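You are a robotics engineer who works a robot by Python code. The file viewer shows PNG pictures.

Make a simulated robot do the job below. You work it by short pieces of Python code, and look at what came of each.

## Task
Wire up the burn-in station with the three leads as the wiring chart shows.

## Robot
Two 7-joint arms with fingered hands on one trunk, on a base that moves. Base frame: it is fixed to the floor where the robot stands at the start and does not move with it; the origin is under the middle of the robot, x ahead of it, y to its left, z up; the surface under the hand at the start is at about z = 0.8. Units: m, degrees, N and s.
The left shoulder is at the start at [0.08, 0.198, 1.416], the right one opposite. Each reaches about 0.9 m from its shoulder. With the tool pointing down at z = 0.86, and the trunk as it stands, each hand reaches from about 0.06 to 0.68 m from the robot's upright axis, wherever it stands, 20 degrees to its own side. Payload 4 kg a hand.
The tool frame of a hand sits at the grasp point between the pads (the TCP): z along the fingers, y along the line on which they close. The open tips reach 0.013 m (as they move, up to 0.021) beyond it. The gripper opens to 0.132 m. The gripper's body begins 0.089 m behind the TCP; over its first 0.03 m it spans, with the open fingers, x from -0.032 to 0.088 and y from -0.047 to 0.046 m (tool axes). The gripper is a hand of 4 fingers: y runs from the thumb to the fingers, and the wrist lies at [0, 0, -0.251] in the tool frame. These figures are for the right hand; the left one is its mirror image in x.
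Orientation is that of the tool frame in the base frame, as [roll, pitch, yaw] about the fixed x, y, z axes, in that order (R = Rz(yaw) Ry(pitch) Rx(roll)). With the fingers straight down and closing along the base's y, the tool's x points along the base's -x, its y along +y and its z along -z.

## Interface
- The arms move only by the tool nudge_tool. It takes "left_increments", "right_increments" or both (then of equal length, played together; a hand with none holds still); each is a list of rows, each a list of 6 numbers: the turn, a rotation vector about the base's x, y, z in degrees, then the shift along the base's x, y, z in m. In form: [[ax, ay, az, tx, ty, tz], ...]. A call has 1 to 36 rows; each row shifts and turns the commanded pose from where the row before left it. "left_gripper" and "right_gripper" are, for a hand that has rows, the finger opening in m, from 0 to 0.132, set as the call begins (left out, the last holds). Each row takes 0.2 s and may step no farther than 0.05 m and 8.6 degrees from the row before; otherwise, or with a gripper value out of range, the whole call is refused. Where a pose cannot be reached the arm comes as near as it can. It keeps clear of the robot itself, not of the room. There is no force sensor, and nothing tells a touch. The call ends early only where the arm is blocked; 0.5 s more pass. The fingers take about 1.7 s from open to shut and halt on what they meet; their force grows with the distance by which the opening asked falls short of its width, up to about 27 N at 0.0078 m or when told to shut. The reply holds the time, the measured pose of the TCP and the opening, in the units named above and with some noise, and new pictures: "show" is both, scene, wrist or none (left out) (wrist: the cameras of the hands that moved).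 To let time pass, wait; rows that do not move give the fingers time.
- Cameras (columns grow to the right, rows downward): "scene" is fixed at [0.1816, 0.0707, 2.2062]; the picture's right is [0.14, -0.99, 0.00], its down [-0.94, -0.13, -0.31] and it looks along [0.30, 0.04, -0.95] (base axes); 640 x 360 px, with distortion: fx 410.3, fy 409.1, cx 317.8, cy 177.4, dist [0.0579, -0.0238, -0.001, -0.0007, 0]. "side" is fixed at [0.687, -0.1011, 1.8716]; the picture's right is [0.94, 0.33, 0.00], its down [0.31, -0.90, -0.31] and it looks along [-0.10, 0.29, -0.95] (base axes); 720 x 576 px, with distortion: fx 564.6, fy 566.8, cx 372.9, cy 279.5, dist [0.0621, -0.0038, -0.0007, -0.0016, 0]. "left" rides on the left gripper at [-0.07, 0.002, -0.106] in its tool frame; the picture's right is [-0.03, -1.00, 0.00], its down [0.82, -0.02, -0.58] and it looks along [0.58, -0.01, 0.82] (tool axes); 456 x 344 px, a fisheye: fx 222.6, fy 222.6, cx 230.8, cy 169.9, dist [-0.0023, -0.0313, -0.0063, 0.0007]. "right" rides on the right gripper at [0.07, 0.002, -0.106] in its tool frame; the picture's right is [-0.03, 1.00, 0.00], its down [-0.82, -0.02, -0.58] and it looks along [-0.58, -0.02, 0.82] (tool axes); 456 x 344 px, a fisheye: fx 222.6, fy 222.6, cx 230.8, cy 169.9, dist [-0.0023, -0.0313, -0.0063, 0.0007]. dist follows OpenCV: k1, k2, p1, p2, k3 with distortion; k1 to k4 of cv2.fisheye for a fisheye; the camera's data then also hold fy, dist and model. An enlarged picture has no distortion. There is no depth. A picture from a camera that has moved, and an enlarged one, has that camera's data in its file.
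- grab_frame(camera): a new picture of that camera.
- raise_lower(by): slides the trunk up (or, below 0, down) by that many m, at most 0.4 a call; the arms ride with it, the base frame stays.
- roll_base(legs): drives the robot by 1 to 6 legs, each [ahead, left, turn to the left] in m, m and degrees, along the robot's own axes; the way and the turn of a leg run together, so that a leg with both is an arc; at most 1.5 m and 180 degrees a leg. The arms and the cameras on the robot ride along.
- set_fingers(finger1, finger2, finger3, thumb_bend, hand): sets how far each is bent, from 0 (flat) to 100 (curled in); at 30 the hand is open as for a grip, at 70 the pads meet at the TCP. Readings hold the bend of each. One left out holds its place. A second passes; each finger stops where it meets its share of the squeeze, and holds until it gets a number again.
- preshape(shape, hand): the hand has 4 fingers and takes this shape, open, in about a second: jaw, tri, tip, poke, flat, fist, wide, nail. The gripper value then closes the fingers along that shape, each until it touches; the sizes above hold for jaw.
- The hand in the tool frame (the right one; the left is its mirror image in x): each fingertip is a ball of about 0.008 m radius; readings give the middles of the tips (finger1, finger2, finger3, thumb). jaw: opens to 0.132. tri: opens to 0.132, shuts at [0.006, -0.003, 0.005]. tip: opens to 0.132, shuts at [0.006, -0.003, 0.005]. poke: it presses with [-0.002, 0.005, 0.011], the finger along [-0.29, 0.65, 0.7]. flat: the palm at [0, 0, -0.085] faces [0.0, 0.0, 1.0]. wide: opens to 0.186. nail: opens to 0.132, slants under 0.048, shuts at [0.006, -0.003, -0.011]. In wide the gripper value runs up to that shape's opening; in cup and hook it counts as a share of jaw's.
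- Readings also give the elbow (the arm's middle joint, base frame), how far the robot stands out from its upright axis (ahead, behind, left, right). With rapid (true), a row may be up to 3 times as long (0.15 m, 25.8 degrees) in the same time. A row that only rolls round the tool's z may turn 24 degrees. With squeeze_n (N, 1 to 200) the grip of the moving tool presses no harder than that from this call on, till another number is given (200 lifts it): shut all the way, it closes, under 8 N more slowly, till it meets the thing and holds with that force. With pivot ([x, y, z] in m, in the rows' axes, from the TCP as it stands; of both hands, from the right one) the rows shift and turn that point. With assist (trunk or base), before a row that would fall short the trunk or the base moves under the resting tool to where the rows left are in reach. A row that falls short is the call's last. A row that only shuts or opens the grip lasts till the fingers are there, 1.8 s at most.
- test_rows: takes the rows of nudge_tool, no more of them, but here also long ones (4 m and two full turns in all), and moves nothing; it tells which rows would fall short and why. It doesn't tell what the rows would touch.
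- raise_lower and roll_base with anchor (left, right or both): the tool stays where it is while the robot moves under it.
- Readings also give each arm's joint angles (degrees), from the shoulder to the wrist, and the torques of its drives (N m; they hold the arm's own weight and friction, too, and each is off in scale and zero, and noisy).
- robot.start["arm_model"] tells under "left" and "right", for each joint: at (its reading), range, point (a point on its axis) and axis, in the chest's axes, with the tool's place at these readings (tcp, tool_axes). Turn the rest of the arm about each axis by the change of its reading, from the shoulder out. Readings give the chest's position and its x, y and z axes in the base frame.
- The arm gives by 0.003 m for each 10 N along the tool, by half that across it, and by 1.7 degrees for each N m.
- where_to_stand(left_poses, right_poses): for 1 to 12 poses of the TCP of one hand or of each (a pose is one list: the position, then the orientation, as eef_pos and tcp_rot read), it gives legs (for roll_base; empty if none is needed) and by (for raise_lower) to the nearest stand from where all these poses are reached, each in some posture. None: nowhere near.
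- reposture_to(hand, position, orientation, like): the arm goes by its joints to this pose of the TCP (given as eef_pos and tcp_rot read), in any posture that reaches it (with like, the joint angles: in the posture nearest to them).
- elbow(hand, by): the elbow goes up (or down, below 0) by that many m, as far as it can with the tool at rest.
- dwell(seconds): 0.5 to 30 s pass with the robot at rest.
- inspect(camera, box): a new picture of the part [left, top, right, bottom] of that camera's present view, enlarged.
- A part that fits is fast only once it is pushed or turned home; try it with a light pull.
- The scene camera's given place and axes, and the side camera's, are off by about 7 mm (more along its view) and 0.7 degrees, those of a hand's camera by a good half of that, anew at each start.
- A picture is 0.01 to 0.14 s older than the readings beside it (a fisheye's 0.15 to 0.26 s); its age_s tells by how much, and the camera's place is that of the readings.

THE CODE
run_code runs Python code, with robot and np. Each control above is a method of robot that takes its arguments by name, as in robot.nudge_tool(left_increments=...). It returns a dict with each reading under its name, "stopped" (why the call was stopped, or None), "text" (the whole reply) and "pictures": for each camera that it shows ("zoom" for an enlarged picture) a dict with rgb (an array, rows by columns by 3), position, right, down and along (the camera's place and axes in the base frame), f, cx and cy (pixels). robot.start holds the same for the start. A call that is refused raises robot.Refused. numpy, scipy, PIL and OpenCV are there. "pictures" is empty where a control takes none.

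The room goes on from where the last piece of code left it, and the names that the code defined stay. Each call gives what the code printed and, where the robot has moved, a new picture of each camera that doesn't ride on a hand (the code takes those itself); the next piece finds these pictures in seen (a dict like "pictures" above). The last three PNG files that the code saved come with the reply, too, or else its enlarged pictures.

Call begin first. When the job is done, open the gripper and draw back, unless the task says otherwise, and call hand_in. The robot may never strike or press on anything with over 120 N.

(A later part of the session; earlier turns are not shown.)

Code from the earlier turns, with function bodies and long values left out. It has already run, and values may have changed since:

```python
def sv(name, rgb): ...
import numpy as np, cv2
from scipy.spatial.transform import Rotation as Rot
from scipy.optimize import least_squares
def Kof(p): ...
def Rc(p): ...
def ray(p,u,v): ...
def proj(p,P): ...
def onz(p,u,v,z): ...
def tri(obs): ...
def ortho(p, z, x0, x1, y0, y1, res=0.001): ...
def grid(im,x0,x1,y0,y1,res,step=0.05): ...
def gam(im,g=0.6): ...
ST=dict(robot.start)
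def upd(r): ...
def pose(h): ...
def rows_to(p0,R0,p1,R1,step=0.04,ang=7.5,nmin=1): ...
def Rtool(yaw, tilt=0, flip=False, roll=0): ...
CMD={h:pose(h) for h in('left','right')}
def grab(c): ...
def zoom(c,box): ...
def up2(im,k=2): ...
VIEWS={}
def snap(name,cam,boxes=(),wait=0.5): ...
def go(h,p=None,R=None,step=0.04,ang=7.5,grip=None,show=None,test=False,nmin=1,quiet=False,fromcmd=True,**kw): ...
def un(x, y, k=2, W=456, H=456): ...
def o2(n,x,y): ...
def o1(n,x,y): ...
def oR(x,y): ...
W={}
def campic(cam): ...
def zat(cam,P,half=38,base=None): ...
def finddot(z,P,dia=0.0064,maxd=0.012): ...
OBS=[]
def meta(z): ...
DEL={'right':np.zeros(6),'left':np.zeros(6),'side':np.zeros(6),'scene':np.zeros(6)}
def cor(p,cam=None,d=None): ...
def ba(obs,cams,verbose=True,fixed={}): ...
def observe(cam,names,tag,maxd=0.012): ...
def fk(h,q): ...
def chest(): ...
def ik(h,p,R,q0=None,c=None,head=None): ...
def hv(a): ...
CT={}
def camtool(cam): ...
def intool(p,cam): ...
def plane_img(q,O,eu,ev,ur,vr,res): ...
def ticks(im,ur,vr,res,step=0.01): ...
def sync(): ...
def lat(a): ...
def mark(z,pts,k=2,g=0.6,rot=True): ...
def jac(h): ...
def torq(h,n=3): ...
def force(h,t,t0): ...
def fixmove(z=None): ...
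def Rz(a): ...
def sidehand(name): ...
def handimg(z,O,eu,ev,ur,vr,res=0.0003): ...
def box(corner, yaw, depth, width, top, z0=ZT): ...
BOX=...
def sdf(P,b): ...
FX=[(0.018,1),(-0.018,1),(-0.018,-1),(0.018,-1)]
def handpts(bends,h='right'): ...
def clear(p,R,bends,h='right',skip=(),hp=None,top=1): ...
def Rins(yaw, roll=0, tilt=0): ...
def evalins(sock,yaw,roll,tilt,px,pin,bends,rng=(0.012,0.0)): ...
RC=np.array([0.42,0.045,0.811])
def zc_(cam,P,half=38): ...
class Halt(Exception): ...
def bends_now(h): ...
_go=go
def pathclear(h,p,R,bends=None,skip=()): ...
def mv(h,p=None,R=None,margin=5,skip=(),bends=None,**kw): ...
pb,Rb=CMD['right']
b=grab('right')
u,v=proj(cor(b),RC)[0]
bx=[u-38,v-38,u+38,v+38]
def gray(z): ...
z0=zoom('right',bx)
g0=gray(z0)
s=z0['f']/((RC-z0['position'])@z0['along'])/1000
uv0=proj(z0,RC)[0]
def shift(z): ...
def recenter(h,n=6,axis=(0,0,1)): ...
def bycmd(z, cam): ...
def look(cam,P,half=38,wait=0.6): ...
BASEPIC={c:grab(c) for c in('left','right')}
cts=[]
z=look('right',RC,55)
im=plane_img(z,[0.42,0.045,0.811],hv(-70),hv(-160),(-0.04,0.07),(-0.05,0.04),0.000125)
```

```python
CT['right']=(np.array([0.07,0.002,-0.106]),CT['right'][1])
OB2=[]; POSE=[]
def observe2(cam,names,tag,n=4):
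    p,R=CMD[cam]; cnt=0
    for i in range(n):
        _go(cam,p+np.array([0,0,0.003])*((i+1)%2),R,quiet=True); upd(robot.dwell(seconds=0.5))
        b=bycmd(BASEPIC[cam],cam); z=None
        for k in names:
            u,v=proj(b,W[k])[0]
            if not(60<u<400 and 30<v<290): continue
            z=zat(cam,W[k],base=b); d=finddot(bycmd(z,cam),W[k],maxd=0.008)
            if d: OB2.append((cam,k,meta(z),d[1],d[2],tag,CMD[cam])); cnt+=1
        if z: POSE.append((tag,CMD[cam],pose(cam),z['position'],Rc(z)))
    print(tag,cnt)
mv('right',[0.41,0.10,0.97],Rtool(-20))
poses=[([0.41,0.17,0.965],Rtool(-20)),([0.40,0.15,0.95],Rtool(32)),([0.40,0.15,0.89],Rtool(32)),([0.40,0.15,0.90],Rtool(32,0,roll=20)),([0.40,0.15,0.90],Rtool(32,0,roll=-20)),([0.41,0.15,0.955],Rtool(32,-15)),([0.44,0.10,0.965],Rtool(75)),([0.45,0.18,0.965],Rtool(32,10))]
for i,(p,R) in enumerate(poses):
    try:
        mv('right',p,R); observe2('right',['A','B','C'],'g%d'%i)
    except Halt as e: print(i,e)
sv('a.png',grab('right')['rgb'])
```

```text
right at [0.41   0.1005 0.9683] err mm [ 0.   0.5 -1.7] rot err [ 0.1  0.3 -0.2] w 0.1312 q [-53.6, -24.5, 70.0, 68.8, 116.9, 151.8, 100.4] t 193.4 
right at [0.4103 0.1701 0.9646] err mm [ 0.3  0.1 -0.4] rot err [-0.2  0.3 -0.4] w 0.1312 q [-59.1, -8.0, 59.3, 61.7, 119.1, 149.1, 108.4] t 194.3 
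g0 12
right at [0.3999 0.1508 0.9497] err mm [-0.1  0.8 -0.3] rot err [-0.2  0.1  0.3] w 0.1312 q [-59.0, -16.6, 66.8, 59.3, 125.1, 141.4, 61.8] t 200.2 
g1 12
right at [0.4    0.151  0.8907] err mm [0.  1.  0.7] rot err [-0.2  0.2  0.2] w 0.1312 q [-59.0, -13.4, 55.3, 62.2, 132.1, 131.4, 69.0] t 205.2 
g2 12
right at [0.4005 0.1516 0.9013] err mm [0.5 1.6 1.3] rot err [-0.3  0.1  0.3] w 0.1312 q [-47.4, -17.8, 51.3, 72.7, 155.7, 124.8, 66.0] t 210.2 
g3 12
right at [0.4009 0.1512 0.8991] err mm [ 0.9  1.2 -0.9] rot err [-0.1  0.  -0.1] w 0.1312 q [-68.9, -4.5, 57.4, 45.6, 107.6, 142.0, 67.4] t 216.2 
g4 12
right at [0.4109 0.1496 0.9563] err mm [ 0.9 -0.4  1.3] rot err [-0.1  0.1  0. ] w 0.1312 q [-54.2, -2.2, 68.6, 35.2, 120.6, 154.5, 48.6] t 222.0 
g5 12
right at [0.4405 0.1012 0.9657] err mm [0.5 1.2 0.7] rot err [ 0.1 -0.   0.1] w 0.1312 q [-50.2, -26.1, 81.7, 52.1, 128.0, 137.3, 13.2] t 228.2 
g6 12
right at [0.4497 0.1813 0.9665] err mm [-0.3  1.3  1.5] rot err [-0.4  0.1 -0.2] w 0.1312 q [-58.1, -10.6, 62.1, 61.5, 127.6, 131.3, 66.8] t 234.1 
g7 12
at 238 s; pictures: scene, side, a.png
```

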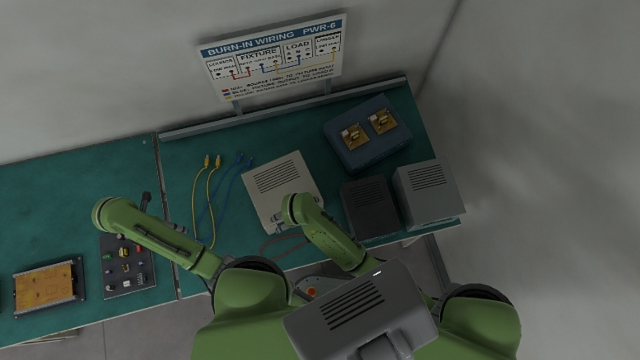

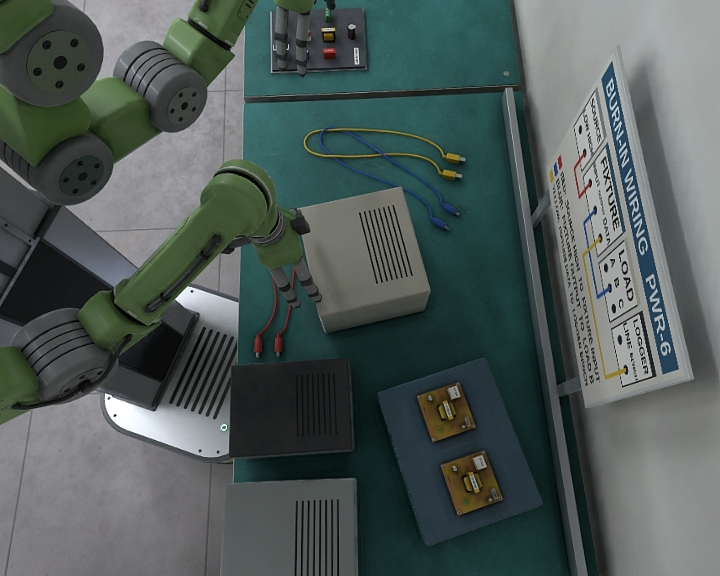

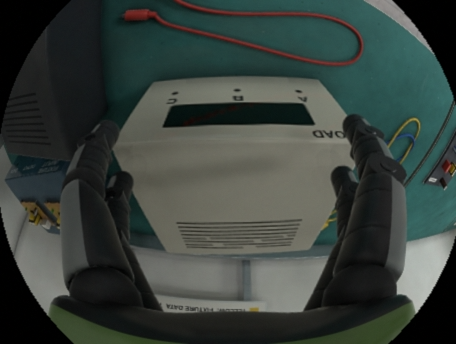

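```python
for t in dict.fromkeys(x[0] for x in POSE):
    X=[x for x in POSE if x[0]==t]
    e1=np.mean([x[2][0]-x[1][0] for x in X],0); e2=np.mean([x[3]-x[4]@CT['right'][1].T@CT['right'][0]-x[1][0] for x in X],0)
    r1=np.mean([Rot.from_matrix(x[2][1]@x[1][1].T).as_rotvec(degrees=True) for x in X],0); r2=np.mean([Rot.from_matrix(x[4]@CT['right'][1].T@x[1][1].T).as_rotvec(degrees=True) for x in X],0)
    print(t,np.round(e1*1000,1),np.round(e2*1000,1),np.round(r1,2),np.round(r2,2))
def withpose(m,pr,cam):
    q=dict(m); p,R=pr; q['position']=p+R@CT[cam][0]; q['right'],q['down'],q['along']=(R@CT[cam][1]).T; return q
import io,contextlib
def ba_q(obs,cams,**k):
    s=io.StringIO()
    with contextlib.redirect_stdout(s): out=ba(obs,cams,**k)
    print('\n'.join(l for l in s.getvalue().split('\n') if '[(' not in l)); return out
D1,P1_=ba_q([o[:6] for o in OB2],['right'])
D2,P2_=ba_q([(o[0],o[1],withpose(o[2],o[6],'right'),o[3],o[4],o[5]) for o in OB2],['right'])
```

```text
g0 [ 0.1  0.1 -0.1] [-0.2 -0.9 -0.1] [ 0.2   0.25 -0.4 ] [ 0.18  0.16 -0.26]
g1 [-0.2  1.  -0.1] [0.4 0.8 1.3] [-0.11  0.17  0.05] [0.04 0.14 0.02]
g2 [-0.6  0.5  0.5] [-0.8 -0.   0.5] [-0.13  0.21  0.05] [0.02 0.18 0.04]
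g3 [0.3 0.5 0.6] [0.2 1.  1.1] [0.07 0.07 0.1 ] [0.21 0.11 0.1 ]
g4 [-0.3  0.6 -0.2] [-0.   0.7  0.7] [ 0.07  0.07 -0.1 ] [ 0.2  -0.02 -0.02]
g5 [0.6 0.4 0. ] [ 1.1 -0.2  0.6] [-0.03  0.04  0.  ] [ 0.12 -0.05 -0.09]
g6 [-0.   1.9 -0.2] [0.1 0.9 0.8] [ 0.1  -0.03  0.  ] [ 0.16  0.01 -0.08]
g7 [-0.3  0.3  1. ] [0.6 0.3 1.5] [-0.24  0.2   0.21] [-0.08  0.17  0.15]
right dpos mm [-1.0689 -0.1327  2.8532] drot deg [-0.1971  0.4022  0.2962]
A [0.423  0.2491 0.8451]
B [0.4578 0.1935 0.8447]
C [0.4926 0.1378 0.8443]
rms mm 0.6070602741840293

right dpos mm [-0.1381 -0.3397  3.7374] drot deg [-0.4497 -0.0243 -0.0062]
A [0.4241 0.2482 0.8436]
B [0.4588 0.1926 0.844 ]
C [0.4935 0.1371 0.8444]
rms mm 0.5347061124249768
at 238 s; pictures: none, as the robot has not moved
```

```python
OB3=[]
for t in dict.fromkeys(x[0] for x in POSE):
    X=[x for x in POSE if x[0]==t]
    rr=np.mean([Rot.from_matrix(x[2][1]@x[1][1].T).as_rotvec() for x in X]+[Rot.from_matrix(x[4]@CT['right'][1].T@x[1][1].T).as_rotvec() for x in X],0)
    for o in OB2:
        if o[5]==t: OB3.append((o[0],o[1],withpose(o[2],(o[6][0]+[0,0.0005,0.0005],Rot.from_rotvec(rr).as_matrix()@o[6][1]),'right'),o[3],o[4],t))
D3,P3=ba_q(OB3,['right'])
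D4,P4=ba_q(OB3+[o for o in OBS],['right'])
mv('right',[0.41,0.12,0.96],Rtool(0),grip=0.022); upd(robot.dwell(seconds=2))
z=zoom('right',[176,96,286,206]); ims=[]
ft=np.array(ST['right_fingertips']); print(ft)
for Dx in (DEL,D2,D3,D4):
    q=dict(z); q['position']=CT['right'][0]; q['right'],q['down'],q['along']=CT['right'][1].T; q=cor(q,d=Dx['right'])
    im=gam(z['rgb']).copy()
    for t,(x,s) in zip(ft,FX):
        c=np.array([x,t[1],0.005]); d=c-q['position']; L=np.linalg.norm(d); d/=L; e1=np.cross(d,[0,1,0]); e1/=np.linalg.norm(e1); e2=np.cross(d,e1)
        a=np.linspace(0,2*np.pi,40); pts=proj(q,c+0.008*(np.outer(np.cos(a),e1)+np.outer(np.sin(a),e2)))
        for u,v in pts: cv2.circle(im,(int(round(u)),int(round(v))),0,(255,0,255),-1)
    ims.append(im)
sv('a.png',up2(np.concatenate([np.concatenate(ims[:2],1),np.concatenate(ims[2:],1)],0),1.3))
```

```text
right dpos mm [-0.261   0.5096  4.4033] drot deg [-0.315   0.0693  0.0169]
A [0.4239 0.2486 0.8448]
B [0.4585 0.1933 0.845 ]
C [0.4931 0.1381 0.8452]
rms mm 0.4699116308804896

right dpos mm [-0.2196  2.1969  4.8407] drot deg [ 0.0554  0.0709 -0.0063]
A [0.424  0.2484 0.8452]
B [0.4584 0.1933 0.8456]
C [0.4929 0.1383 0.8457]
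HIGH [ 0.5143 -0.3085  0.8474]
INPUT [ 0.6744 -0.0167  0.8484]
LOW [ 0.4865 -0.2339  0.8461]
OUTPUT [ 0.7217 -0.0801  0.8488]
rms mm 0.5078404458879395

right at [0.4092 0.121  0.9584] err mm [-0.8  1.  -1.6] rot err [ 0.1 -0.  -0.3] w 0.0588 q [-55.4, -19.5, 66.4, 67.3, 117.4, 151.0, 82.9] t 239.8 
[[ 0.0175  0.0186  0.005 ]
 [-0.0184  0.0187  0.0055]
 [-0.0183 -0.0186  0.0043]
 [ 0.0182 -0.0188  0.0062]]
at 242 s; pictures: scene, side, a.png
```

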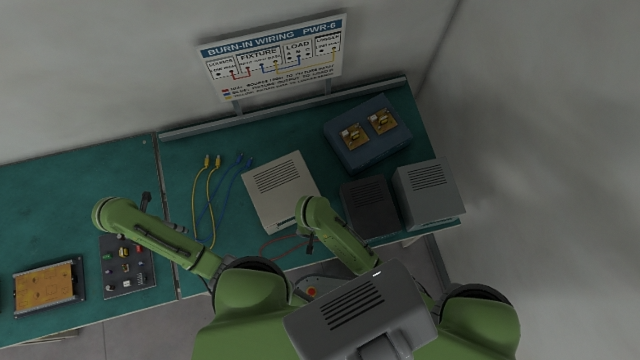

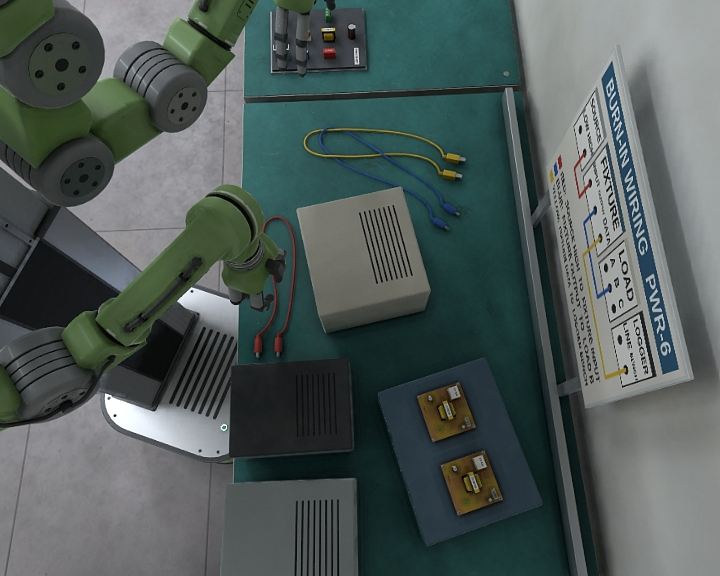

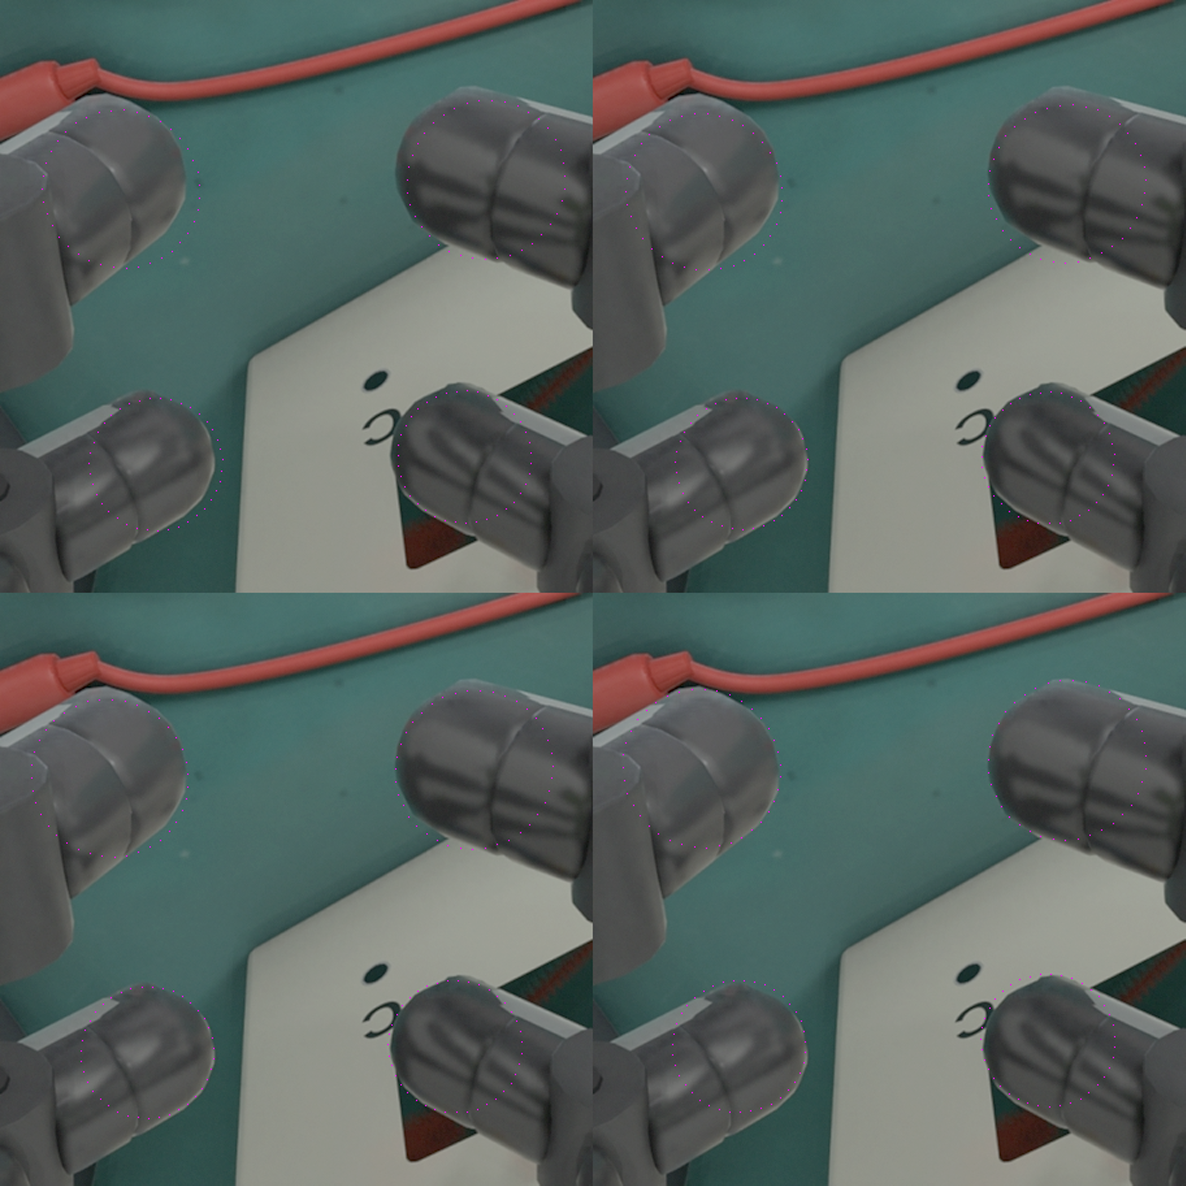

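```python
DEL['right']=(D3['right']+D4['right'])/2; W.update(P4)
W['DATA']=W['OUTPUT']+(W['OUTPUT']-W['INPUT']); 
for k in('INPUT','OUTPUT','DATA'): W[k][2]=0.847
from scipy.spatial import ConvexHull
def colmask(rgb,col):
    a=cv2.GaussianBlur(np.asarray(rgb).astype(np.float32),(0,0),0.6); r,g,b=a[...,0],a[...,1],a[...,2]; s=r+g+b+20
    return {'red':(r-np.maximum(g,b))/s/0.15,'blue':(b-np.maximum(r,g))/s/0.10,'yellow':(np.minimum(r,g)-b)/s/0.13*(r>0.8*g)}[col]
ang_=np.linspace(0,2*np.pi,48,endpoint=False)
def ring(s,r): return np.stack([np.full(48,s),r*np.cos(ang_),r*np.sin(ang_)],1)
RD=dict(L=0.0275,Lt=0.009)
def parts_round(d=None):
    d=d or RD; L=d['L']
    return [np.vstack([ring(0,0.0059),ring(-0.0007,0.0065),ring(-L+0.0035,0.0065),ring(-L,0.0052)]),
            np.vstack([ring(-L,0.0039),ring(-L-0.0085,0.0027)]),
            np.vstack([ring(0,0.00275),ring(d['Lt']-0.002,0.00275),ring(d['Lt'],0.0015)])]
def Rplug(yaw,pitch=0,roll=0): return Rot.from_euler('ZYX',[yaw,-pitch,roll],degrees=True).as_matrix()
def hulls(z,parts,p,R):
    out=[]
    for P in parts:
        uv=proj(z,p+P@R.T); out.append(uv[ConvexHull(uv).vertices])
    return out
def sd_poly(H,pts):
    a=H; b=np.roll(H,-1,0); e=b-a; L2=(e**2).sum(1)+1e-12; d=pts[:,None]-a[None]
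    t=np.clip((d*e).sum(2)/L2,0,1); dist=np.linalg.norm(d-t[...,None]*e,axis=2).min(1)
    cr=e[None,:,0]*d[...,1]-e[None,:,1]*d[...,0]; inside=(cr>0).all(1)|(cr<0).all(1)
    return np.where(inside,-dist,dist)
def edgepts(z,col,hand=None,grow=0.0012):
    m=cv2.resize(colmask(z['rgb'],col),None,fx=3,fy=3,interpolation=cv2.INTER_LINEAR)
    cs,_=cv2.findContours((m>1).astype(np.uint8),cv2.RETR_EXTERNAL,cv2.CHAIN_APPROX_NONE)
    pts=np.vstack([c[::4,0,:] for c in cs if len(c)>150]).astype(float); pts=(pts+.5)/3-.5
    H,Wd=z['rgb'].shape[:2]; pts=pts[(pts.min(1)>2)&(pts[:,0]<Wd-3)&(pts[:,1]<H-3)]
    if hand:
        P,Rr,N=handpts(bends_now(hand),hand); k=[i for i,nm in enumerate(N) if nm[0]=='f']; p,R=z['cmd']
        Pw=p+P[k]@R.T; uv=proj(z,Pw); rad=(Rr[k]+grow)*z['f']/((Pw-z['position'])@z['along'])
        pts=pts[(np.linalg.norm(pts[:,None]-uv[None],axis=2)>rad).all(1)]
    return pts
def fitplug(z,col,parts,p0,R0,free,hand=None,gates=(0.004,0.0015,0.0006),ncol=2,prior=None):
    # free: list of dof indices (0..2 shifts along plug axes, 3..5 turns about plug axes)
    pts=edgepts(z,col,hand); s=z['f']/((p0-z['position'])@z['along']); x=np.zeros(len(free))
    def pr(x):
        d=np.zeros(6); d[free]=x; return p0+R0@d[:3]*0.001,R0@Rot.from_rotvec(d[3:],degrees=True).as_matrix()
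    def res(x,P):
        Hs=hulls(z,parts[:ncol],*pr(x)); return np.min([sd_poly(H,P) for H in Hs],0)/s*1000
    for g in gates:
        P=pts[np.abs(res(x,pts))<g*1000]
        f=lambda x: np.r_[res(x,P),x*(0.02 if prior is None else np.array(prior))]
        x=least_squares(f,x,loss='cauchy',f_scale=g*250,diff_step=None,x_scale=1.0,jac='3-point').x
    r=res(x,P); p,R=pr(x)
    return dict(p=p,R=R,x=x,n=len(P),rms=float(np.sqrt((r**2).mean())),pts=P)
def draw(z,parts,p,R,pts=None,k=2,extra={},rot=True,g=0.7):
    im=up2(gam(z['rgb'],g),k).copy(); T=lambda uv:np.round(((np.array(uv)+.5)*k-.5)*16).astype(np.int32)
    if parts is not None:
        for H in hulls(z,parts,p,R): cv2.polylines(im,[T(H)],True,(0,255,255),1,cv2.LINE_AA,4)
    if pts is not None:
        for q in pts[::3]: cv2.circle(im,tuple(int(a) for a in T(q)),10,(255,255,0),-1,cv2.LINE_AA,4)
    for nm,P in extra.items():
        u,v=(proj(z,P)[0]+.5)*k-.5; cv2.drawMarker(im,(int(round(u)),int(round(v))),(255,0,255),cv2.MARKER_CROSS,11,1)
    return np.ascontiguousarray(np.rot90(im,2)) if rot else im
def headof(R): return np.degrees(np.arctan2(R[1,0],R[0,0])), np.degrees(np.arcsin(R[2,0]))
ZA=0.811
pl=np.array([0.42,0.045,ZA])+hv(-70)*0.011+hv(-160)*(-0.020)
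def grasp_tcp(pl,yaw,pin,px,zball):
    R=Rtool(yaw); G=pl-hv(yaw)*pin; G[2]=zball; return G-R@[px,0,0.005],R
upd(robot.set_fingers(finger1=45,thumb_bend=45,hand='right'))
p,R=grasp_tcp(pl,-70,0.013,-0.018,0.85)
mv('right',p+[0,0,0.1],R); mv('right',p,R)
z=look('right',pl-hv(-70)*0.012)
f=fitplug(z,'red',parts_round(),pl,Rplug(-70),[0,1,5],hand='right'); print(f['p'],headof(f['R']),f['n'],f['rms'])
f2=fitplug(z,'red',parts_round(),f['p'],f['R'],[0,1,2,4,5],hand='right'); print(f2['p'],headof(f2['R']),f2['n'],f2['rms'])
sv('a.png',draw(z,parts_round(),f['p'],f['R'],f['pts']))
```

```text
right at [0.4317 0.0709 0.9545] err mm [-0.3  0.3 -0.5] rot err [ 0.3  0.3 -0.1] w 0.0833 q [-47.8, -20.2, 56.3, 80.6, 111.1, 158.8, 138.7] t 245.3 
right at [0.4315 0.0737 0.8568] err mm [-0.5  3.1  1.8] rot err [-0.2  0.  -0. ] w 0.0834 q [-48.2, -9.9, 27.9, 87.9, 130.1, 134.3, 158.4] t 246.4 
[0.4409 0.0431 0.811 ] (np.float64(-71.12326904275047), np.float64(0.0)) 421 0.38103108698275945
[0.4428 0.0388 0.8045] (np.float64(-69.91336938830422), np.float64(4.252255301042448)) 458 0.11323986267928843
at 247 s; pictures: scene, side, a.png
```

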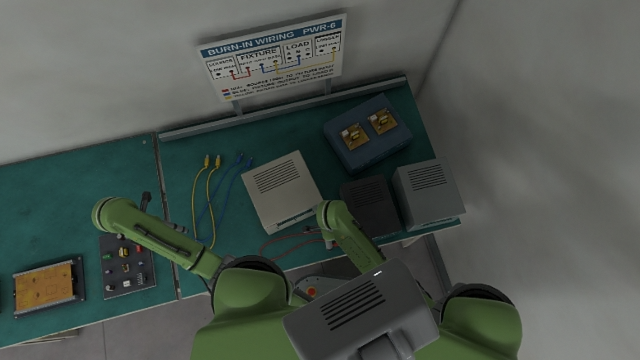

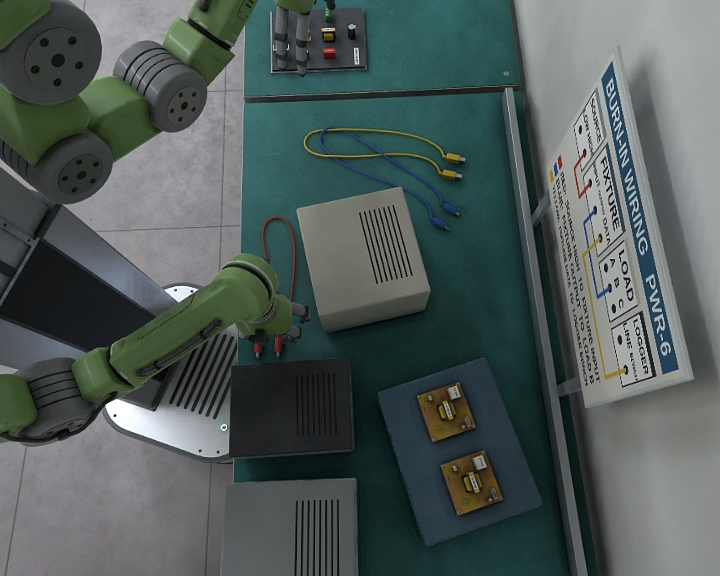

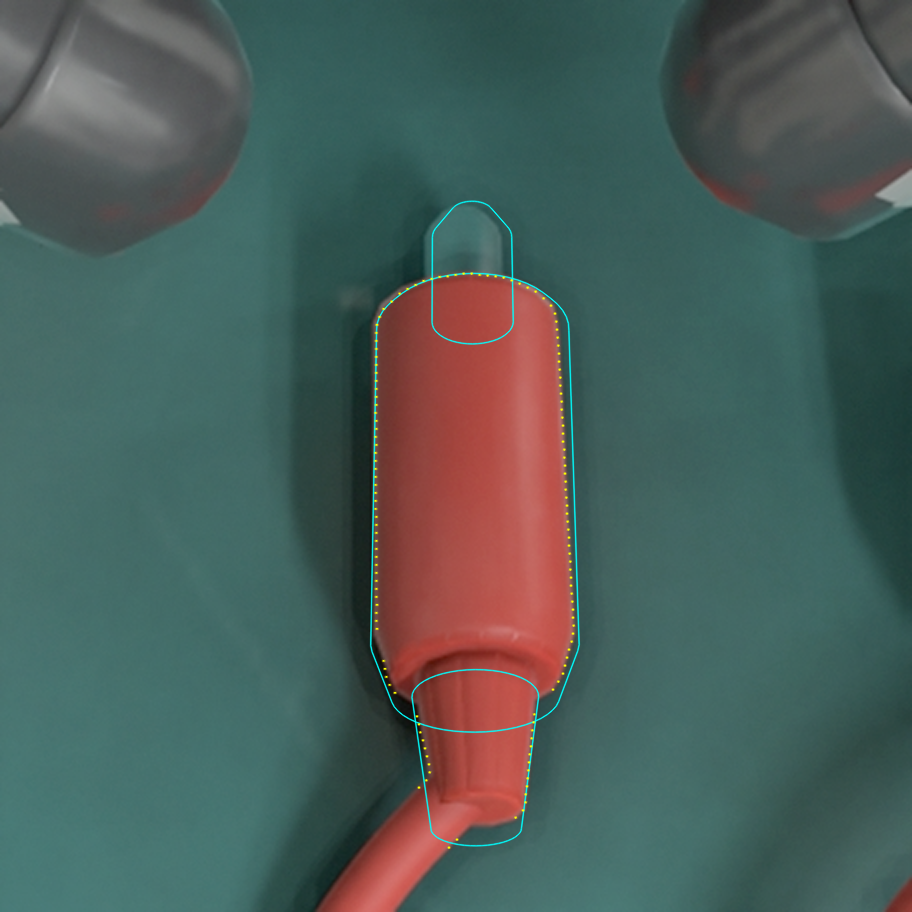

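```python
def colmask(rgb,col):
    a=cv2.GaussianBlur(np.asarray(rgb).astype(np.float32),(0,0),0.6); r,g,b=a[...,0],a[...,1],a[...,2]; s=r+g+b+20
    return {'red':(r-np.maximum(g,b))/s/0.035,'blue':(b-np.maximum(r,g))/s/0.06,'yellow':(np.minimum(r,g)-b)/s/0.07*(r>0.75*g)}[col]
pl=(f['p']+hv(-160)*(-0.0003)); 
p,R=grasp_tcp(pl,-70,0.013,-0.018,0.8175)
mv('right',p+[0,0,0.004],R,margin=2,step=0.01); mv('right',p,R,margin=2)
t0=torq('right',2)
for i in range(1,10):
    _go('right',p-[0,0,0.001*i],quiet=True); t=torq('right',1); F=force('right',t,t0)
    print(i,'zball %.4f'%(0.8175-0.001*i),'meas',pose('right')[0],'F',np.round(F,1),np.array(ST['right_fingertips'])[:,2])
    if F[2]<-2.0: break
z=look('right',pl-hv(-70)*0.012)
f=fitplug(z,'red',parts_round(),pl,Rplug(-70),[0,1,5],hand='right'); print(f['p'],headof(f['R']),f['n'],f['rms'])
sv('a.png',draw(z,parts_round(),f['p'],f['R'],f['pts']))
```

```text
right at [0.4311 0.0727 0.8262] err mm [ 0.5  0.4 -0.3] rot err [-0.1 -0.  -0. ] w 0.0834 q [-48.5, -8.0, 23.0, 87.6, 134.0, 128.5, 162.5] t 248.0 
right at [0.4314 0.0743 0.8224] err mm [ 0.8  2.  -0.1] rot err [ 0.  -0.1  0.1] w 0.0834 q [-48.5, -7.9, 22.4, 87.5, 134.6, 127.5, 163.0] t 248.7 
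1 zball 0.8165 meas [0.431  0.0741 0.8236] F [ 0.   0.1 -0.1] [0.0049 0.0055 0.0043 0.005 ]
2 zball 0.8155 meas [0.4317 0.0742 0.822 ] F [-0.6 -1.2  1.3] [0.0049 0.0055 0.0043 0.005 ]
3 zball 0.8145 meas [0.4313 0.0728 0.8205] F [ 0.5  0.7 -0.7] [0.0049 0.0055 0.0043 0.005 ]
4 zball 0.8135 meas [0.43   0.073  0.8195] F [ 0.4  0.6 -0.7] [0.0049 0.0055 0.0043 0.005 ]
5 zball 0.8125 meas [0.4303 0.0735 0.8171] F [-0.2 -0.4  0.4] [0.0049 0.0055 0.0043 0.005 ]
6 zball 0.8115 meas [0.4325 0.073  0.8177] F [ 0.1  0.1 -0.2] [0.0049 0.0055 0.0043 0.005 ]
7 zball 0.8105 meas [0.4328 0.073  0.8156] F [ 0.3 -0.1 -0.5] [0.0049 0.0055 0.0043 0.005 ]
8 zball 0.8095 meas [0.4318 0.0726 0.8138] F [-0.6 -0.8 -0.2] [0.0049 0.0055 0.0043 0.005 ]
9 zball 0.8085 meas [0.4318 0.0725 0.8138] F [ 0.  -0.3 -1. ] [0.0049 0.0055 0.0043 0.005 ]
[0.4404 0.046  0.811 ] (np.float64(-70.94681623566132), np.float64(0.0)) 503 0.3405235503300339
at 259 s; pictures: scene, side, a.png
```

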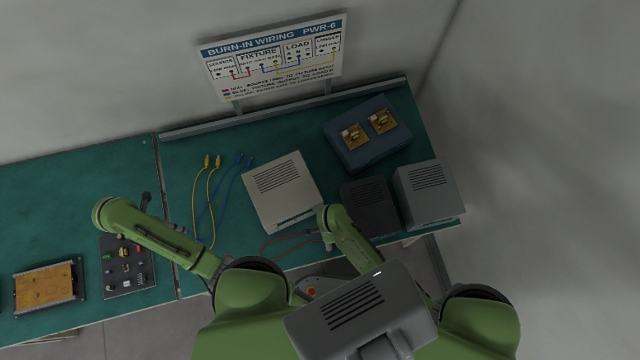

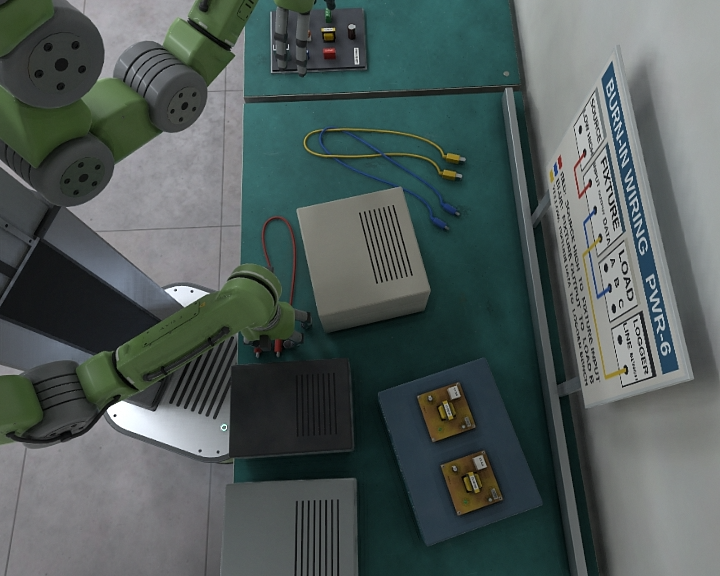

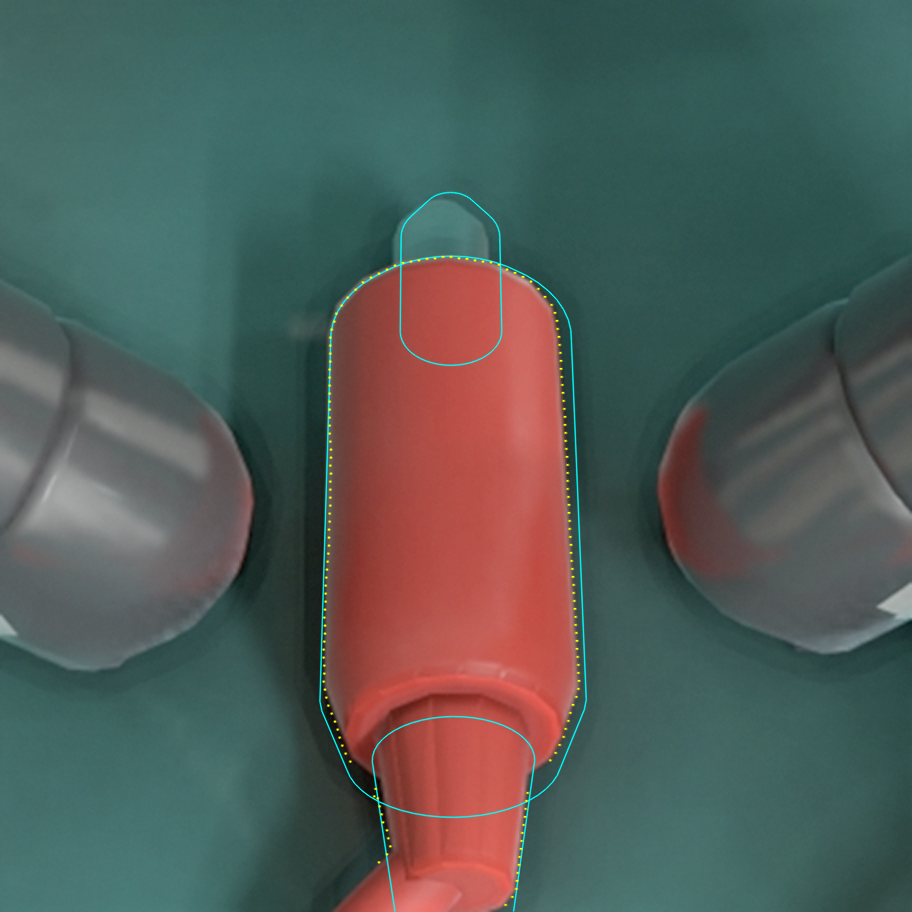

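```python
for i in range(10,15):
    _go('right',p-[0,0,0.001*i],quiet=True); t=torq('right',2); F=force('right',t,t0)
    print(i,'zball %.4f'%(0.8175-0.001*i),'meas',pose('right')[0],'F',np.round(F,1),np.array(ST['right_fingertips'])[:,2])
    if F[2]<-3.0: break
z=look('right',pl-hv(-70)*0.012)
f2=fitplug(z,'red',parts_round(),pl+[0.001,-0.002,-0.005],Rplug(-70),[0,1,2,5],hand='right'); print(f2['p'],headof(f2['R']),f2['n'],f2['rms'])
sv('a.png',draw(z,parts_round(),f2['p'],f2['R'],f2['pts']))
```

```text
10 zball 0.8075 meas [0.4317 0.0731 0.8136] F [-1.   0.7 -2.2] [0.005  0.0055 0.0043 0.005 ]
11 zball 0.8065 meas [0.4317 0.0731 0.8136] F [-0.9  0.9 -2.6] [0.005  0.0055 0.0043 0.005 ]
12 zball 0.8055 meas [0.4318 0.0728 0.8141] F [-1.2 -0.2 -3.5] [0.0052 0.0055 0.0048 0.005 ]
[0.4423 0.0418 0.8046] (np.float64(-70.29466127291575), np.float64(0.0)) 510 0.12814897316121932
at 264 s; pictures: scene, side, a.png
```

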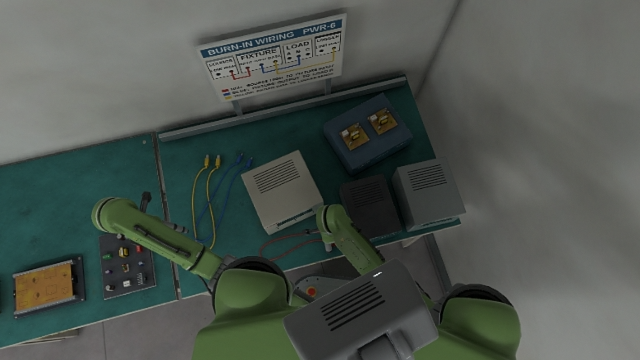

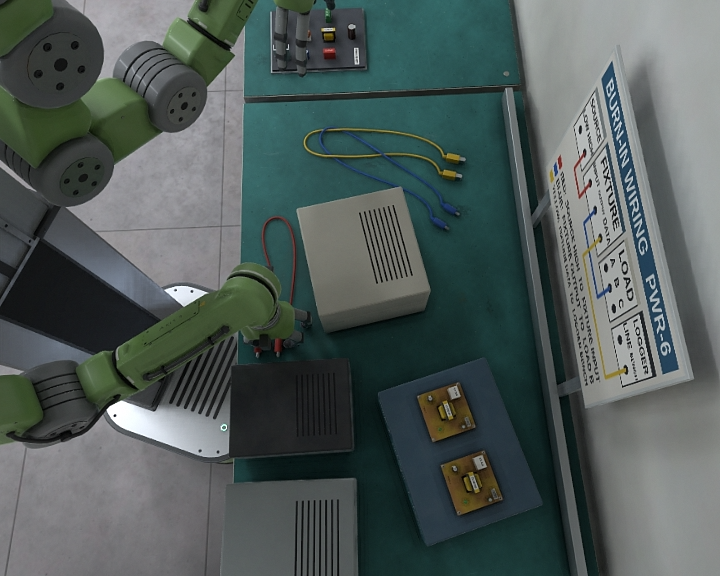

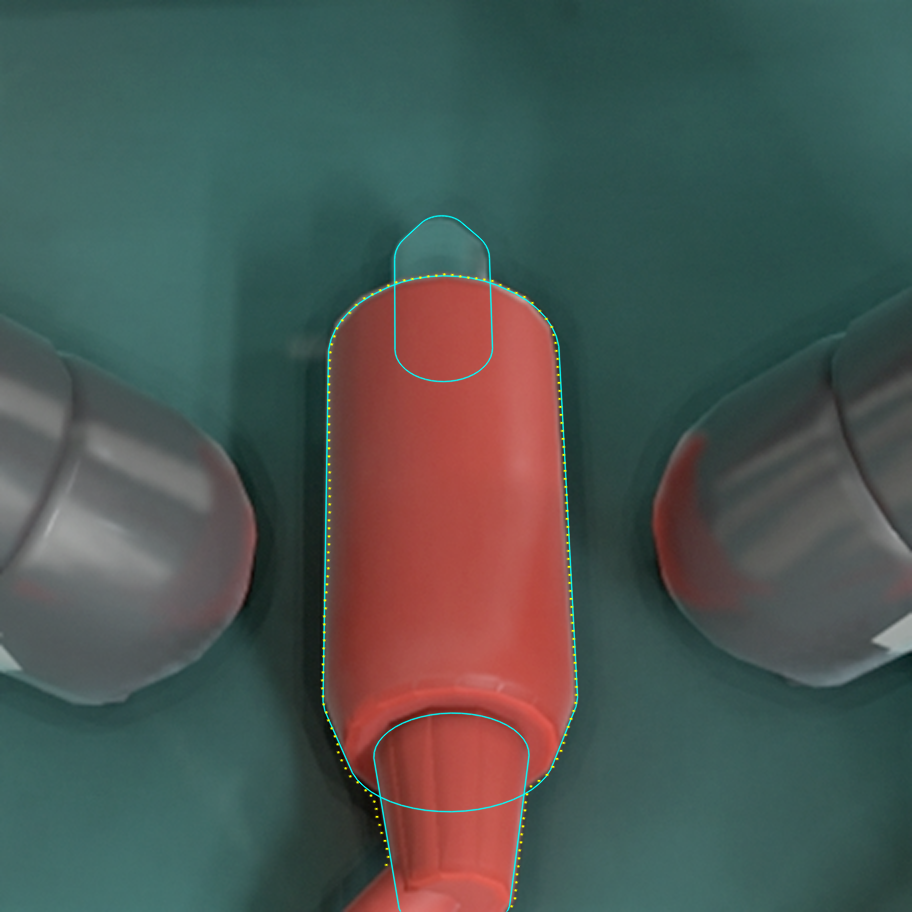

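```python
ZT=0.8003; ZA=ZT+0.0065
c_,A_,h_=BOX['table']; BOX['table']=box(np.array([0.5244,-0.3721,0])-lat(20)*2,20,0.7,2,ZT,0.76)
_go('right',p-[0,0,0.005],quiet=True); _go('right',p-[0,0,0.0085],quiet=True)
zt=look('right',pl-hv(-70)*0.016); VIEWS['red_table']=zt
fa=fitplug(zt,'red',parts_round(),f2['p']+[0,0,0.002],Rplug(-70),[0,1,2,5],hand='right'); print('table',fa['p'],headof(fa['R']),fa['n'],fa['rms'])
def tool_of(f,h='right'):
    p,R=CMD[h]; return R.T@(f['p']-p),R.T@f['R']
def report(f,h='right'):
    pt,Rt=tool_of(f,h); a=Rt[:,0]; print('  in tool: front mm',np.round(pt*1000,2),'axis',np.round(a,3),'pitch(up+) %.1f'%np.degrees(-np.arcsin(a[2])),'n',f['n'],'rms %.2f'%f['rms'])
report(fa)
r=upd(robot.set_fingers(finger2=70,finger3=70,hand='right')); r=upd(robot.dwell(seconds=1)); print(r['right_fingertips'],r['right_bend'])
z1=look('right',pl-hv(-70)*0.016)
fb=fitplug(z1,'red',parts_round(),fa['p'],fa['R'],[0,1,2,4,5],hand='right'); report(fb)
pt,Rt=tool_of(fb)
_go('right',CMD['right'][0]+[0,0,0.02],step=0.006,quiet=True)
p_,R_t=CMD['right']; z2=look('right',p_+R_t@(pt+[0.016,0,0]))
fc=fitplug(z2,'red',parts_round(),p_+R_t@pt,R_t@Rt,[0,1,2,4,5],hand='right'); report(fc); print(ST['right_fingertips'])
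sv('a.png',np.concatenate([draw(z1,parts_round(),fb['p'],fb['R'],fb['pts'],k=1.5),draw(z2,parts_round(),fc['p'],fc['R'],fc['pts'],k=1.5)],1))
```

```text
table [0.443  0.0413 0.8067] (np.float64(-70.22118469167641), np.float64(0.0)) 539 0.13490419772647866
  in tool: front mm [-33.4    1.06   7.32] axis [-1.    -0.004 -0.   ] pitch(up+) 0.0 n 539 rms 0.13
[[0.0181, 0.0503, 0.0052], [-0.0179, 0.0122, 0.0074], [-0.0185, -0.0111, 0.0072], [0.0179, -0.048, 0.005]] [45.0, 67.0, 68.0, 46.0]
  in tool: front mm [-32.05   0.18   6.86] axis [-0.999 -0.013  0.03 ] pitch(up+) -1.7 n 399 rms 0.18
  in tool: front mm [-34.38   0.21   9.29] axis [-0.999 -0.005 -0.037] pitch(up+) 2.1 n 378 rms 0.13
[[0.0181, 0.0503, 0.0052], [-0.0179, 0.0122, 0.0074], [-0.0185, -0.0111, 0.0072], [0.0179, -0.048, 0.005]]
at 270 s; pictures: scene, side, a.png
```

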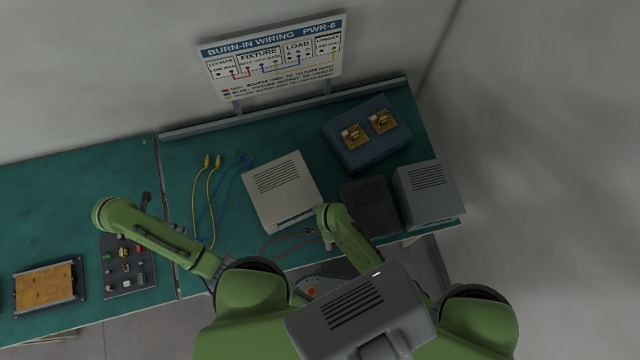

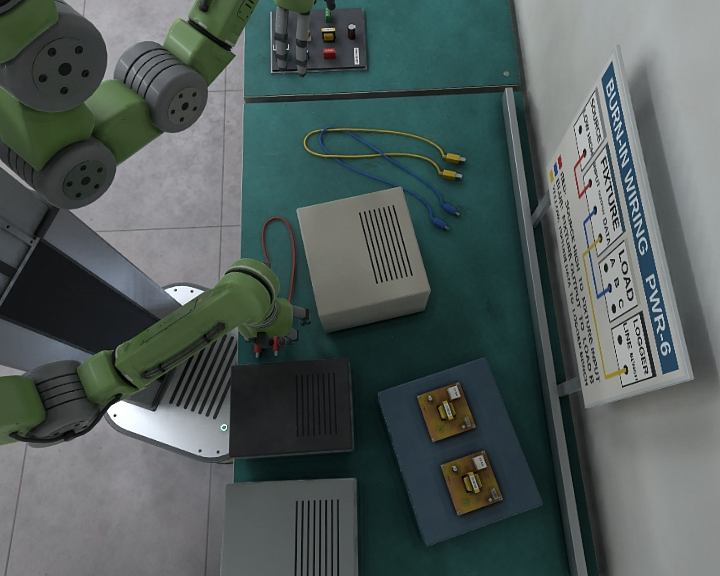

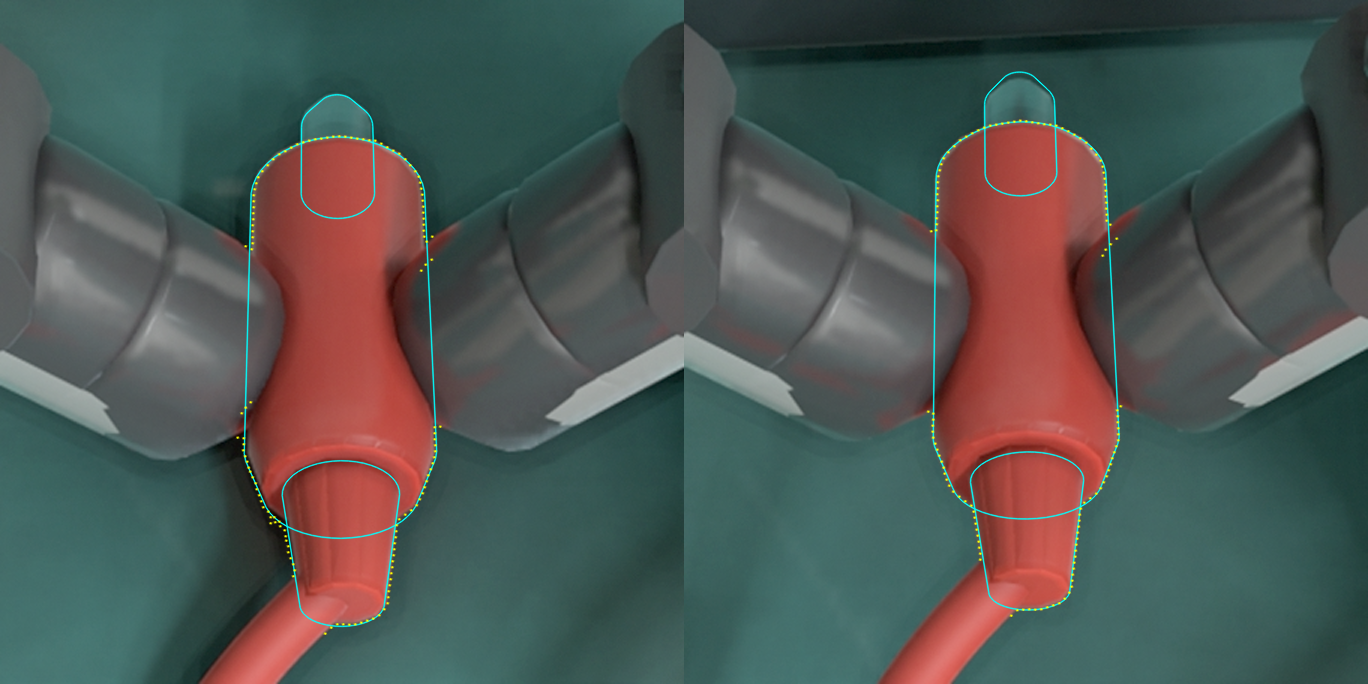

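```python
upd(robot.set_fingers(finger1=57,thumb_bend=57,hand='right'))
tgt=np.array([0.42,0.045,ZA])+hv(-70)*(-0.020)+hv(-160)*(-0.037)
p,R=grasp_tcp(tgt,-70,0.015,-0.018,0.8095)
print(clear(p,R,bends_now('right'),top=3))
p2,R2=grasp_tcp(tgt,-70,0.013,0.018,0.8088); print(clear(p2,R2,[62]*4,top=3))
mv('right',p+[0,0,0.02],R,margin=3,step=0.015); mv('right',p,R,margin=0,step=0.007)
upd(robot.set_fingers(finger2=62,finger3=62,hand='right'))
mv('right',p+[0,0,0.04],R,margin=0,step=0.01)
upd(robot.set_fingers(finger1=62,thumb_bend=62,hand='right'))
mv('right',p2+[0,0,0.035],R2,margin=3)
z=look('right',tgt-hv(-70)*0.015,50)
f=fitplug(z,'red',parts_round(),tgt,Rplug(-70),[0,1,5],hand='right'); print(f['p'],headof(f['R']),f['n'],f['rms']); print(ST['right_fingertips'])
sv('a.png',draw(z,parts_round(),f['p'],f['R'],f['pts']))
```

```text
[(0.7, 'table', 'f1.2'), (4.1, 'load', 'f1.0'), (47.3, 'log', 'blk')]
[(-0.0, 'table', 'f1.2'), (13.3, 'log', 'blk'), (15.6, 'load', 'f1.0')]
right at [0.4373 0.1089 0.8353] err mm [0.7 1.4 0.8] rot err [ 0.  -0.1 -0. ] w 0.0456 q [-51.3, -1.5, 21.3, 85.6, 130.9, 133.1, 162.1] t 272.2 
right at [0.4376 0.1067 0.8151] err mm [ 1.  -0.8  0.6] rot err [ 0.  -0.1  0.1] w 0.0438 q [-51.2, -0.6, 18.4, 84.6, 134.3, 127.9, 165.5] t 273.4 
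right at [0.4357 0.1078 0.855 ] err mm [-0.9  0.3  0.5] rot err [ 0.2 -0.2  0.1] w 0.0484 q [-51.3, -2.6, 24.4, 86.7, 127.0, 138.7, 158.3] t 276.3 
right at [0.4492 0.0722 0.8485] err mm [-0.4  0.4 -0.3] rot err [ 0.1 -0.1 -0. ] w 0.0254 q [-46.4, -6.1, 24.9, 89.3, 127.4, 138.2, 153.7] t 278.1 
[0.4468 0.0734 0.8068] (np.float64(-70.84657361997395), np.float64(0.0)) 399 0.20588259831629707
[[0.0173, 0.02, 0.0052], [-0.0177, 0.0208, 0.0055], [-0.0177, -0.0216, 0.0043], [0.0179, -0.0209, 0.0051]]
at 279 s; pictures: scene, side, a.png
```

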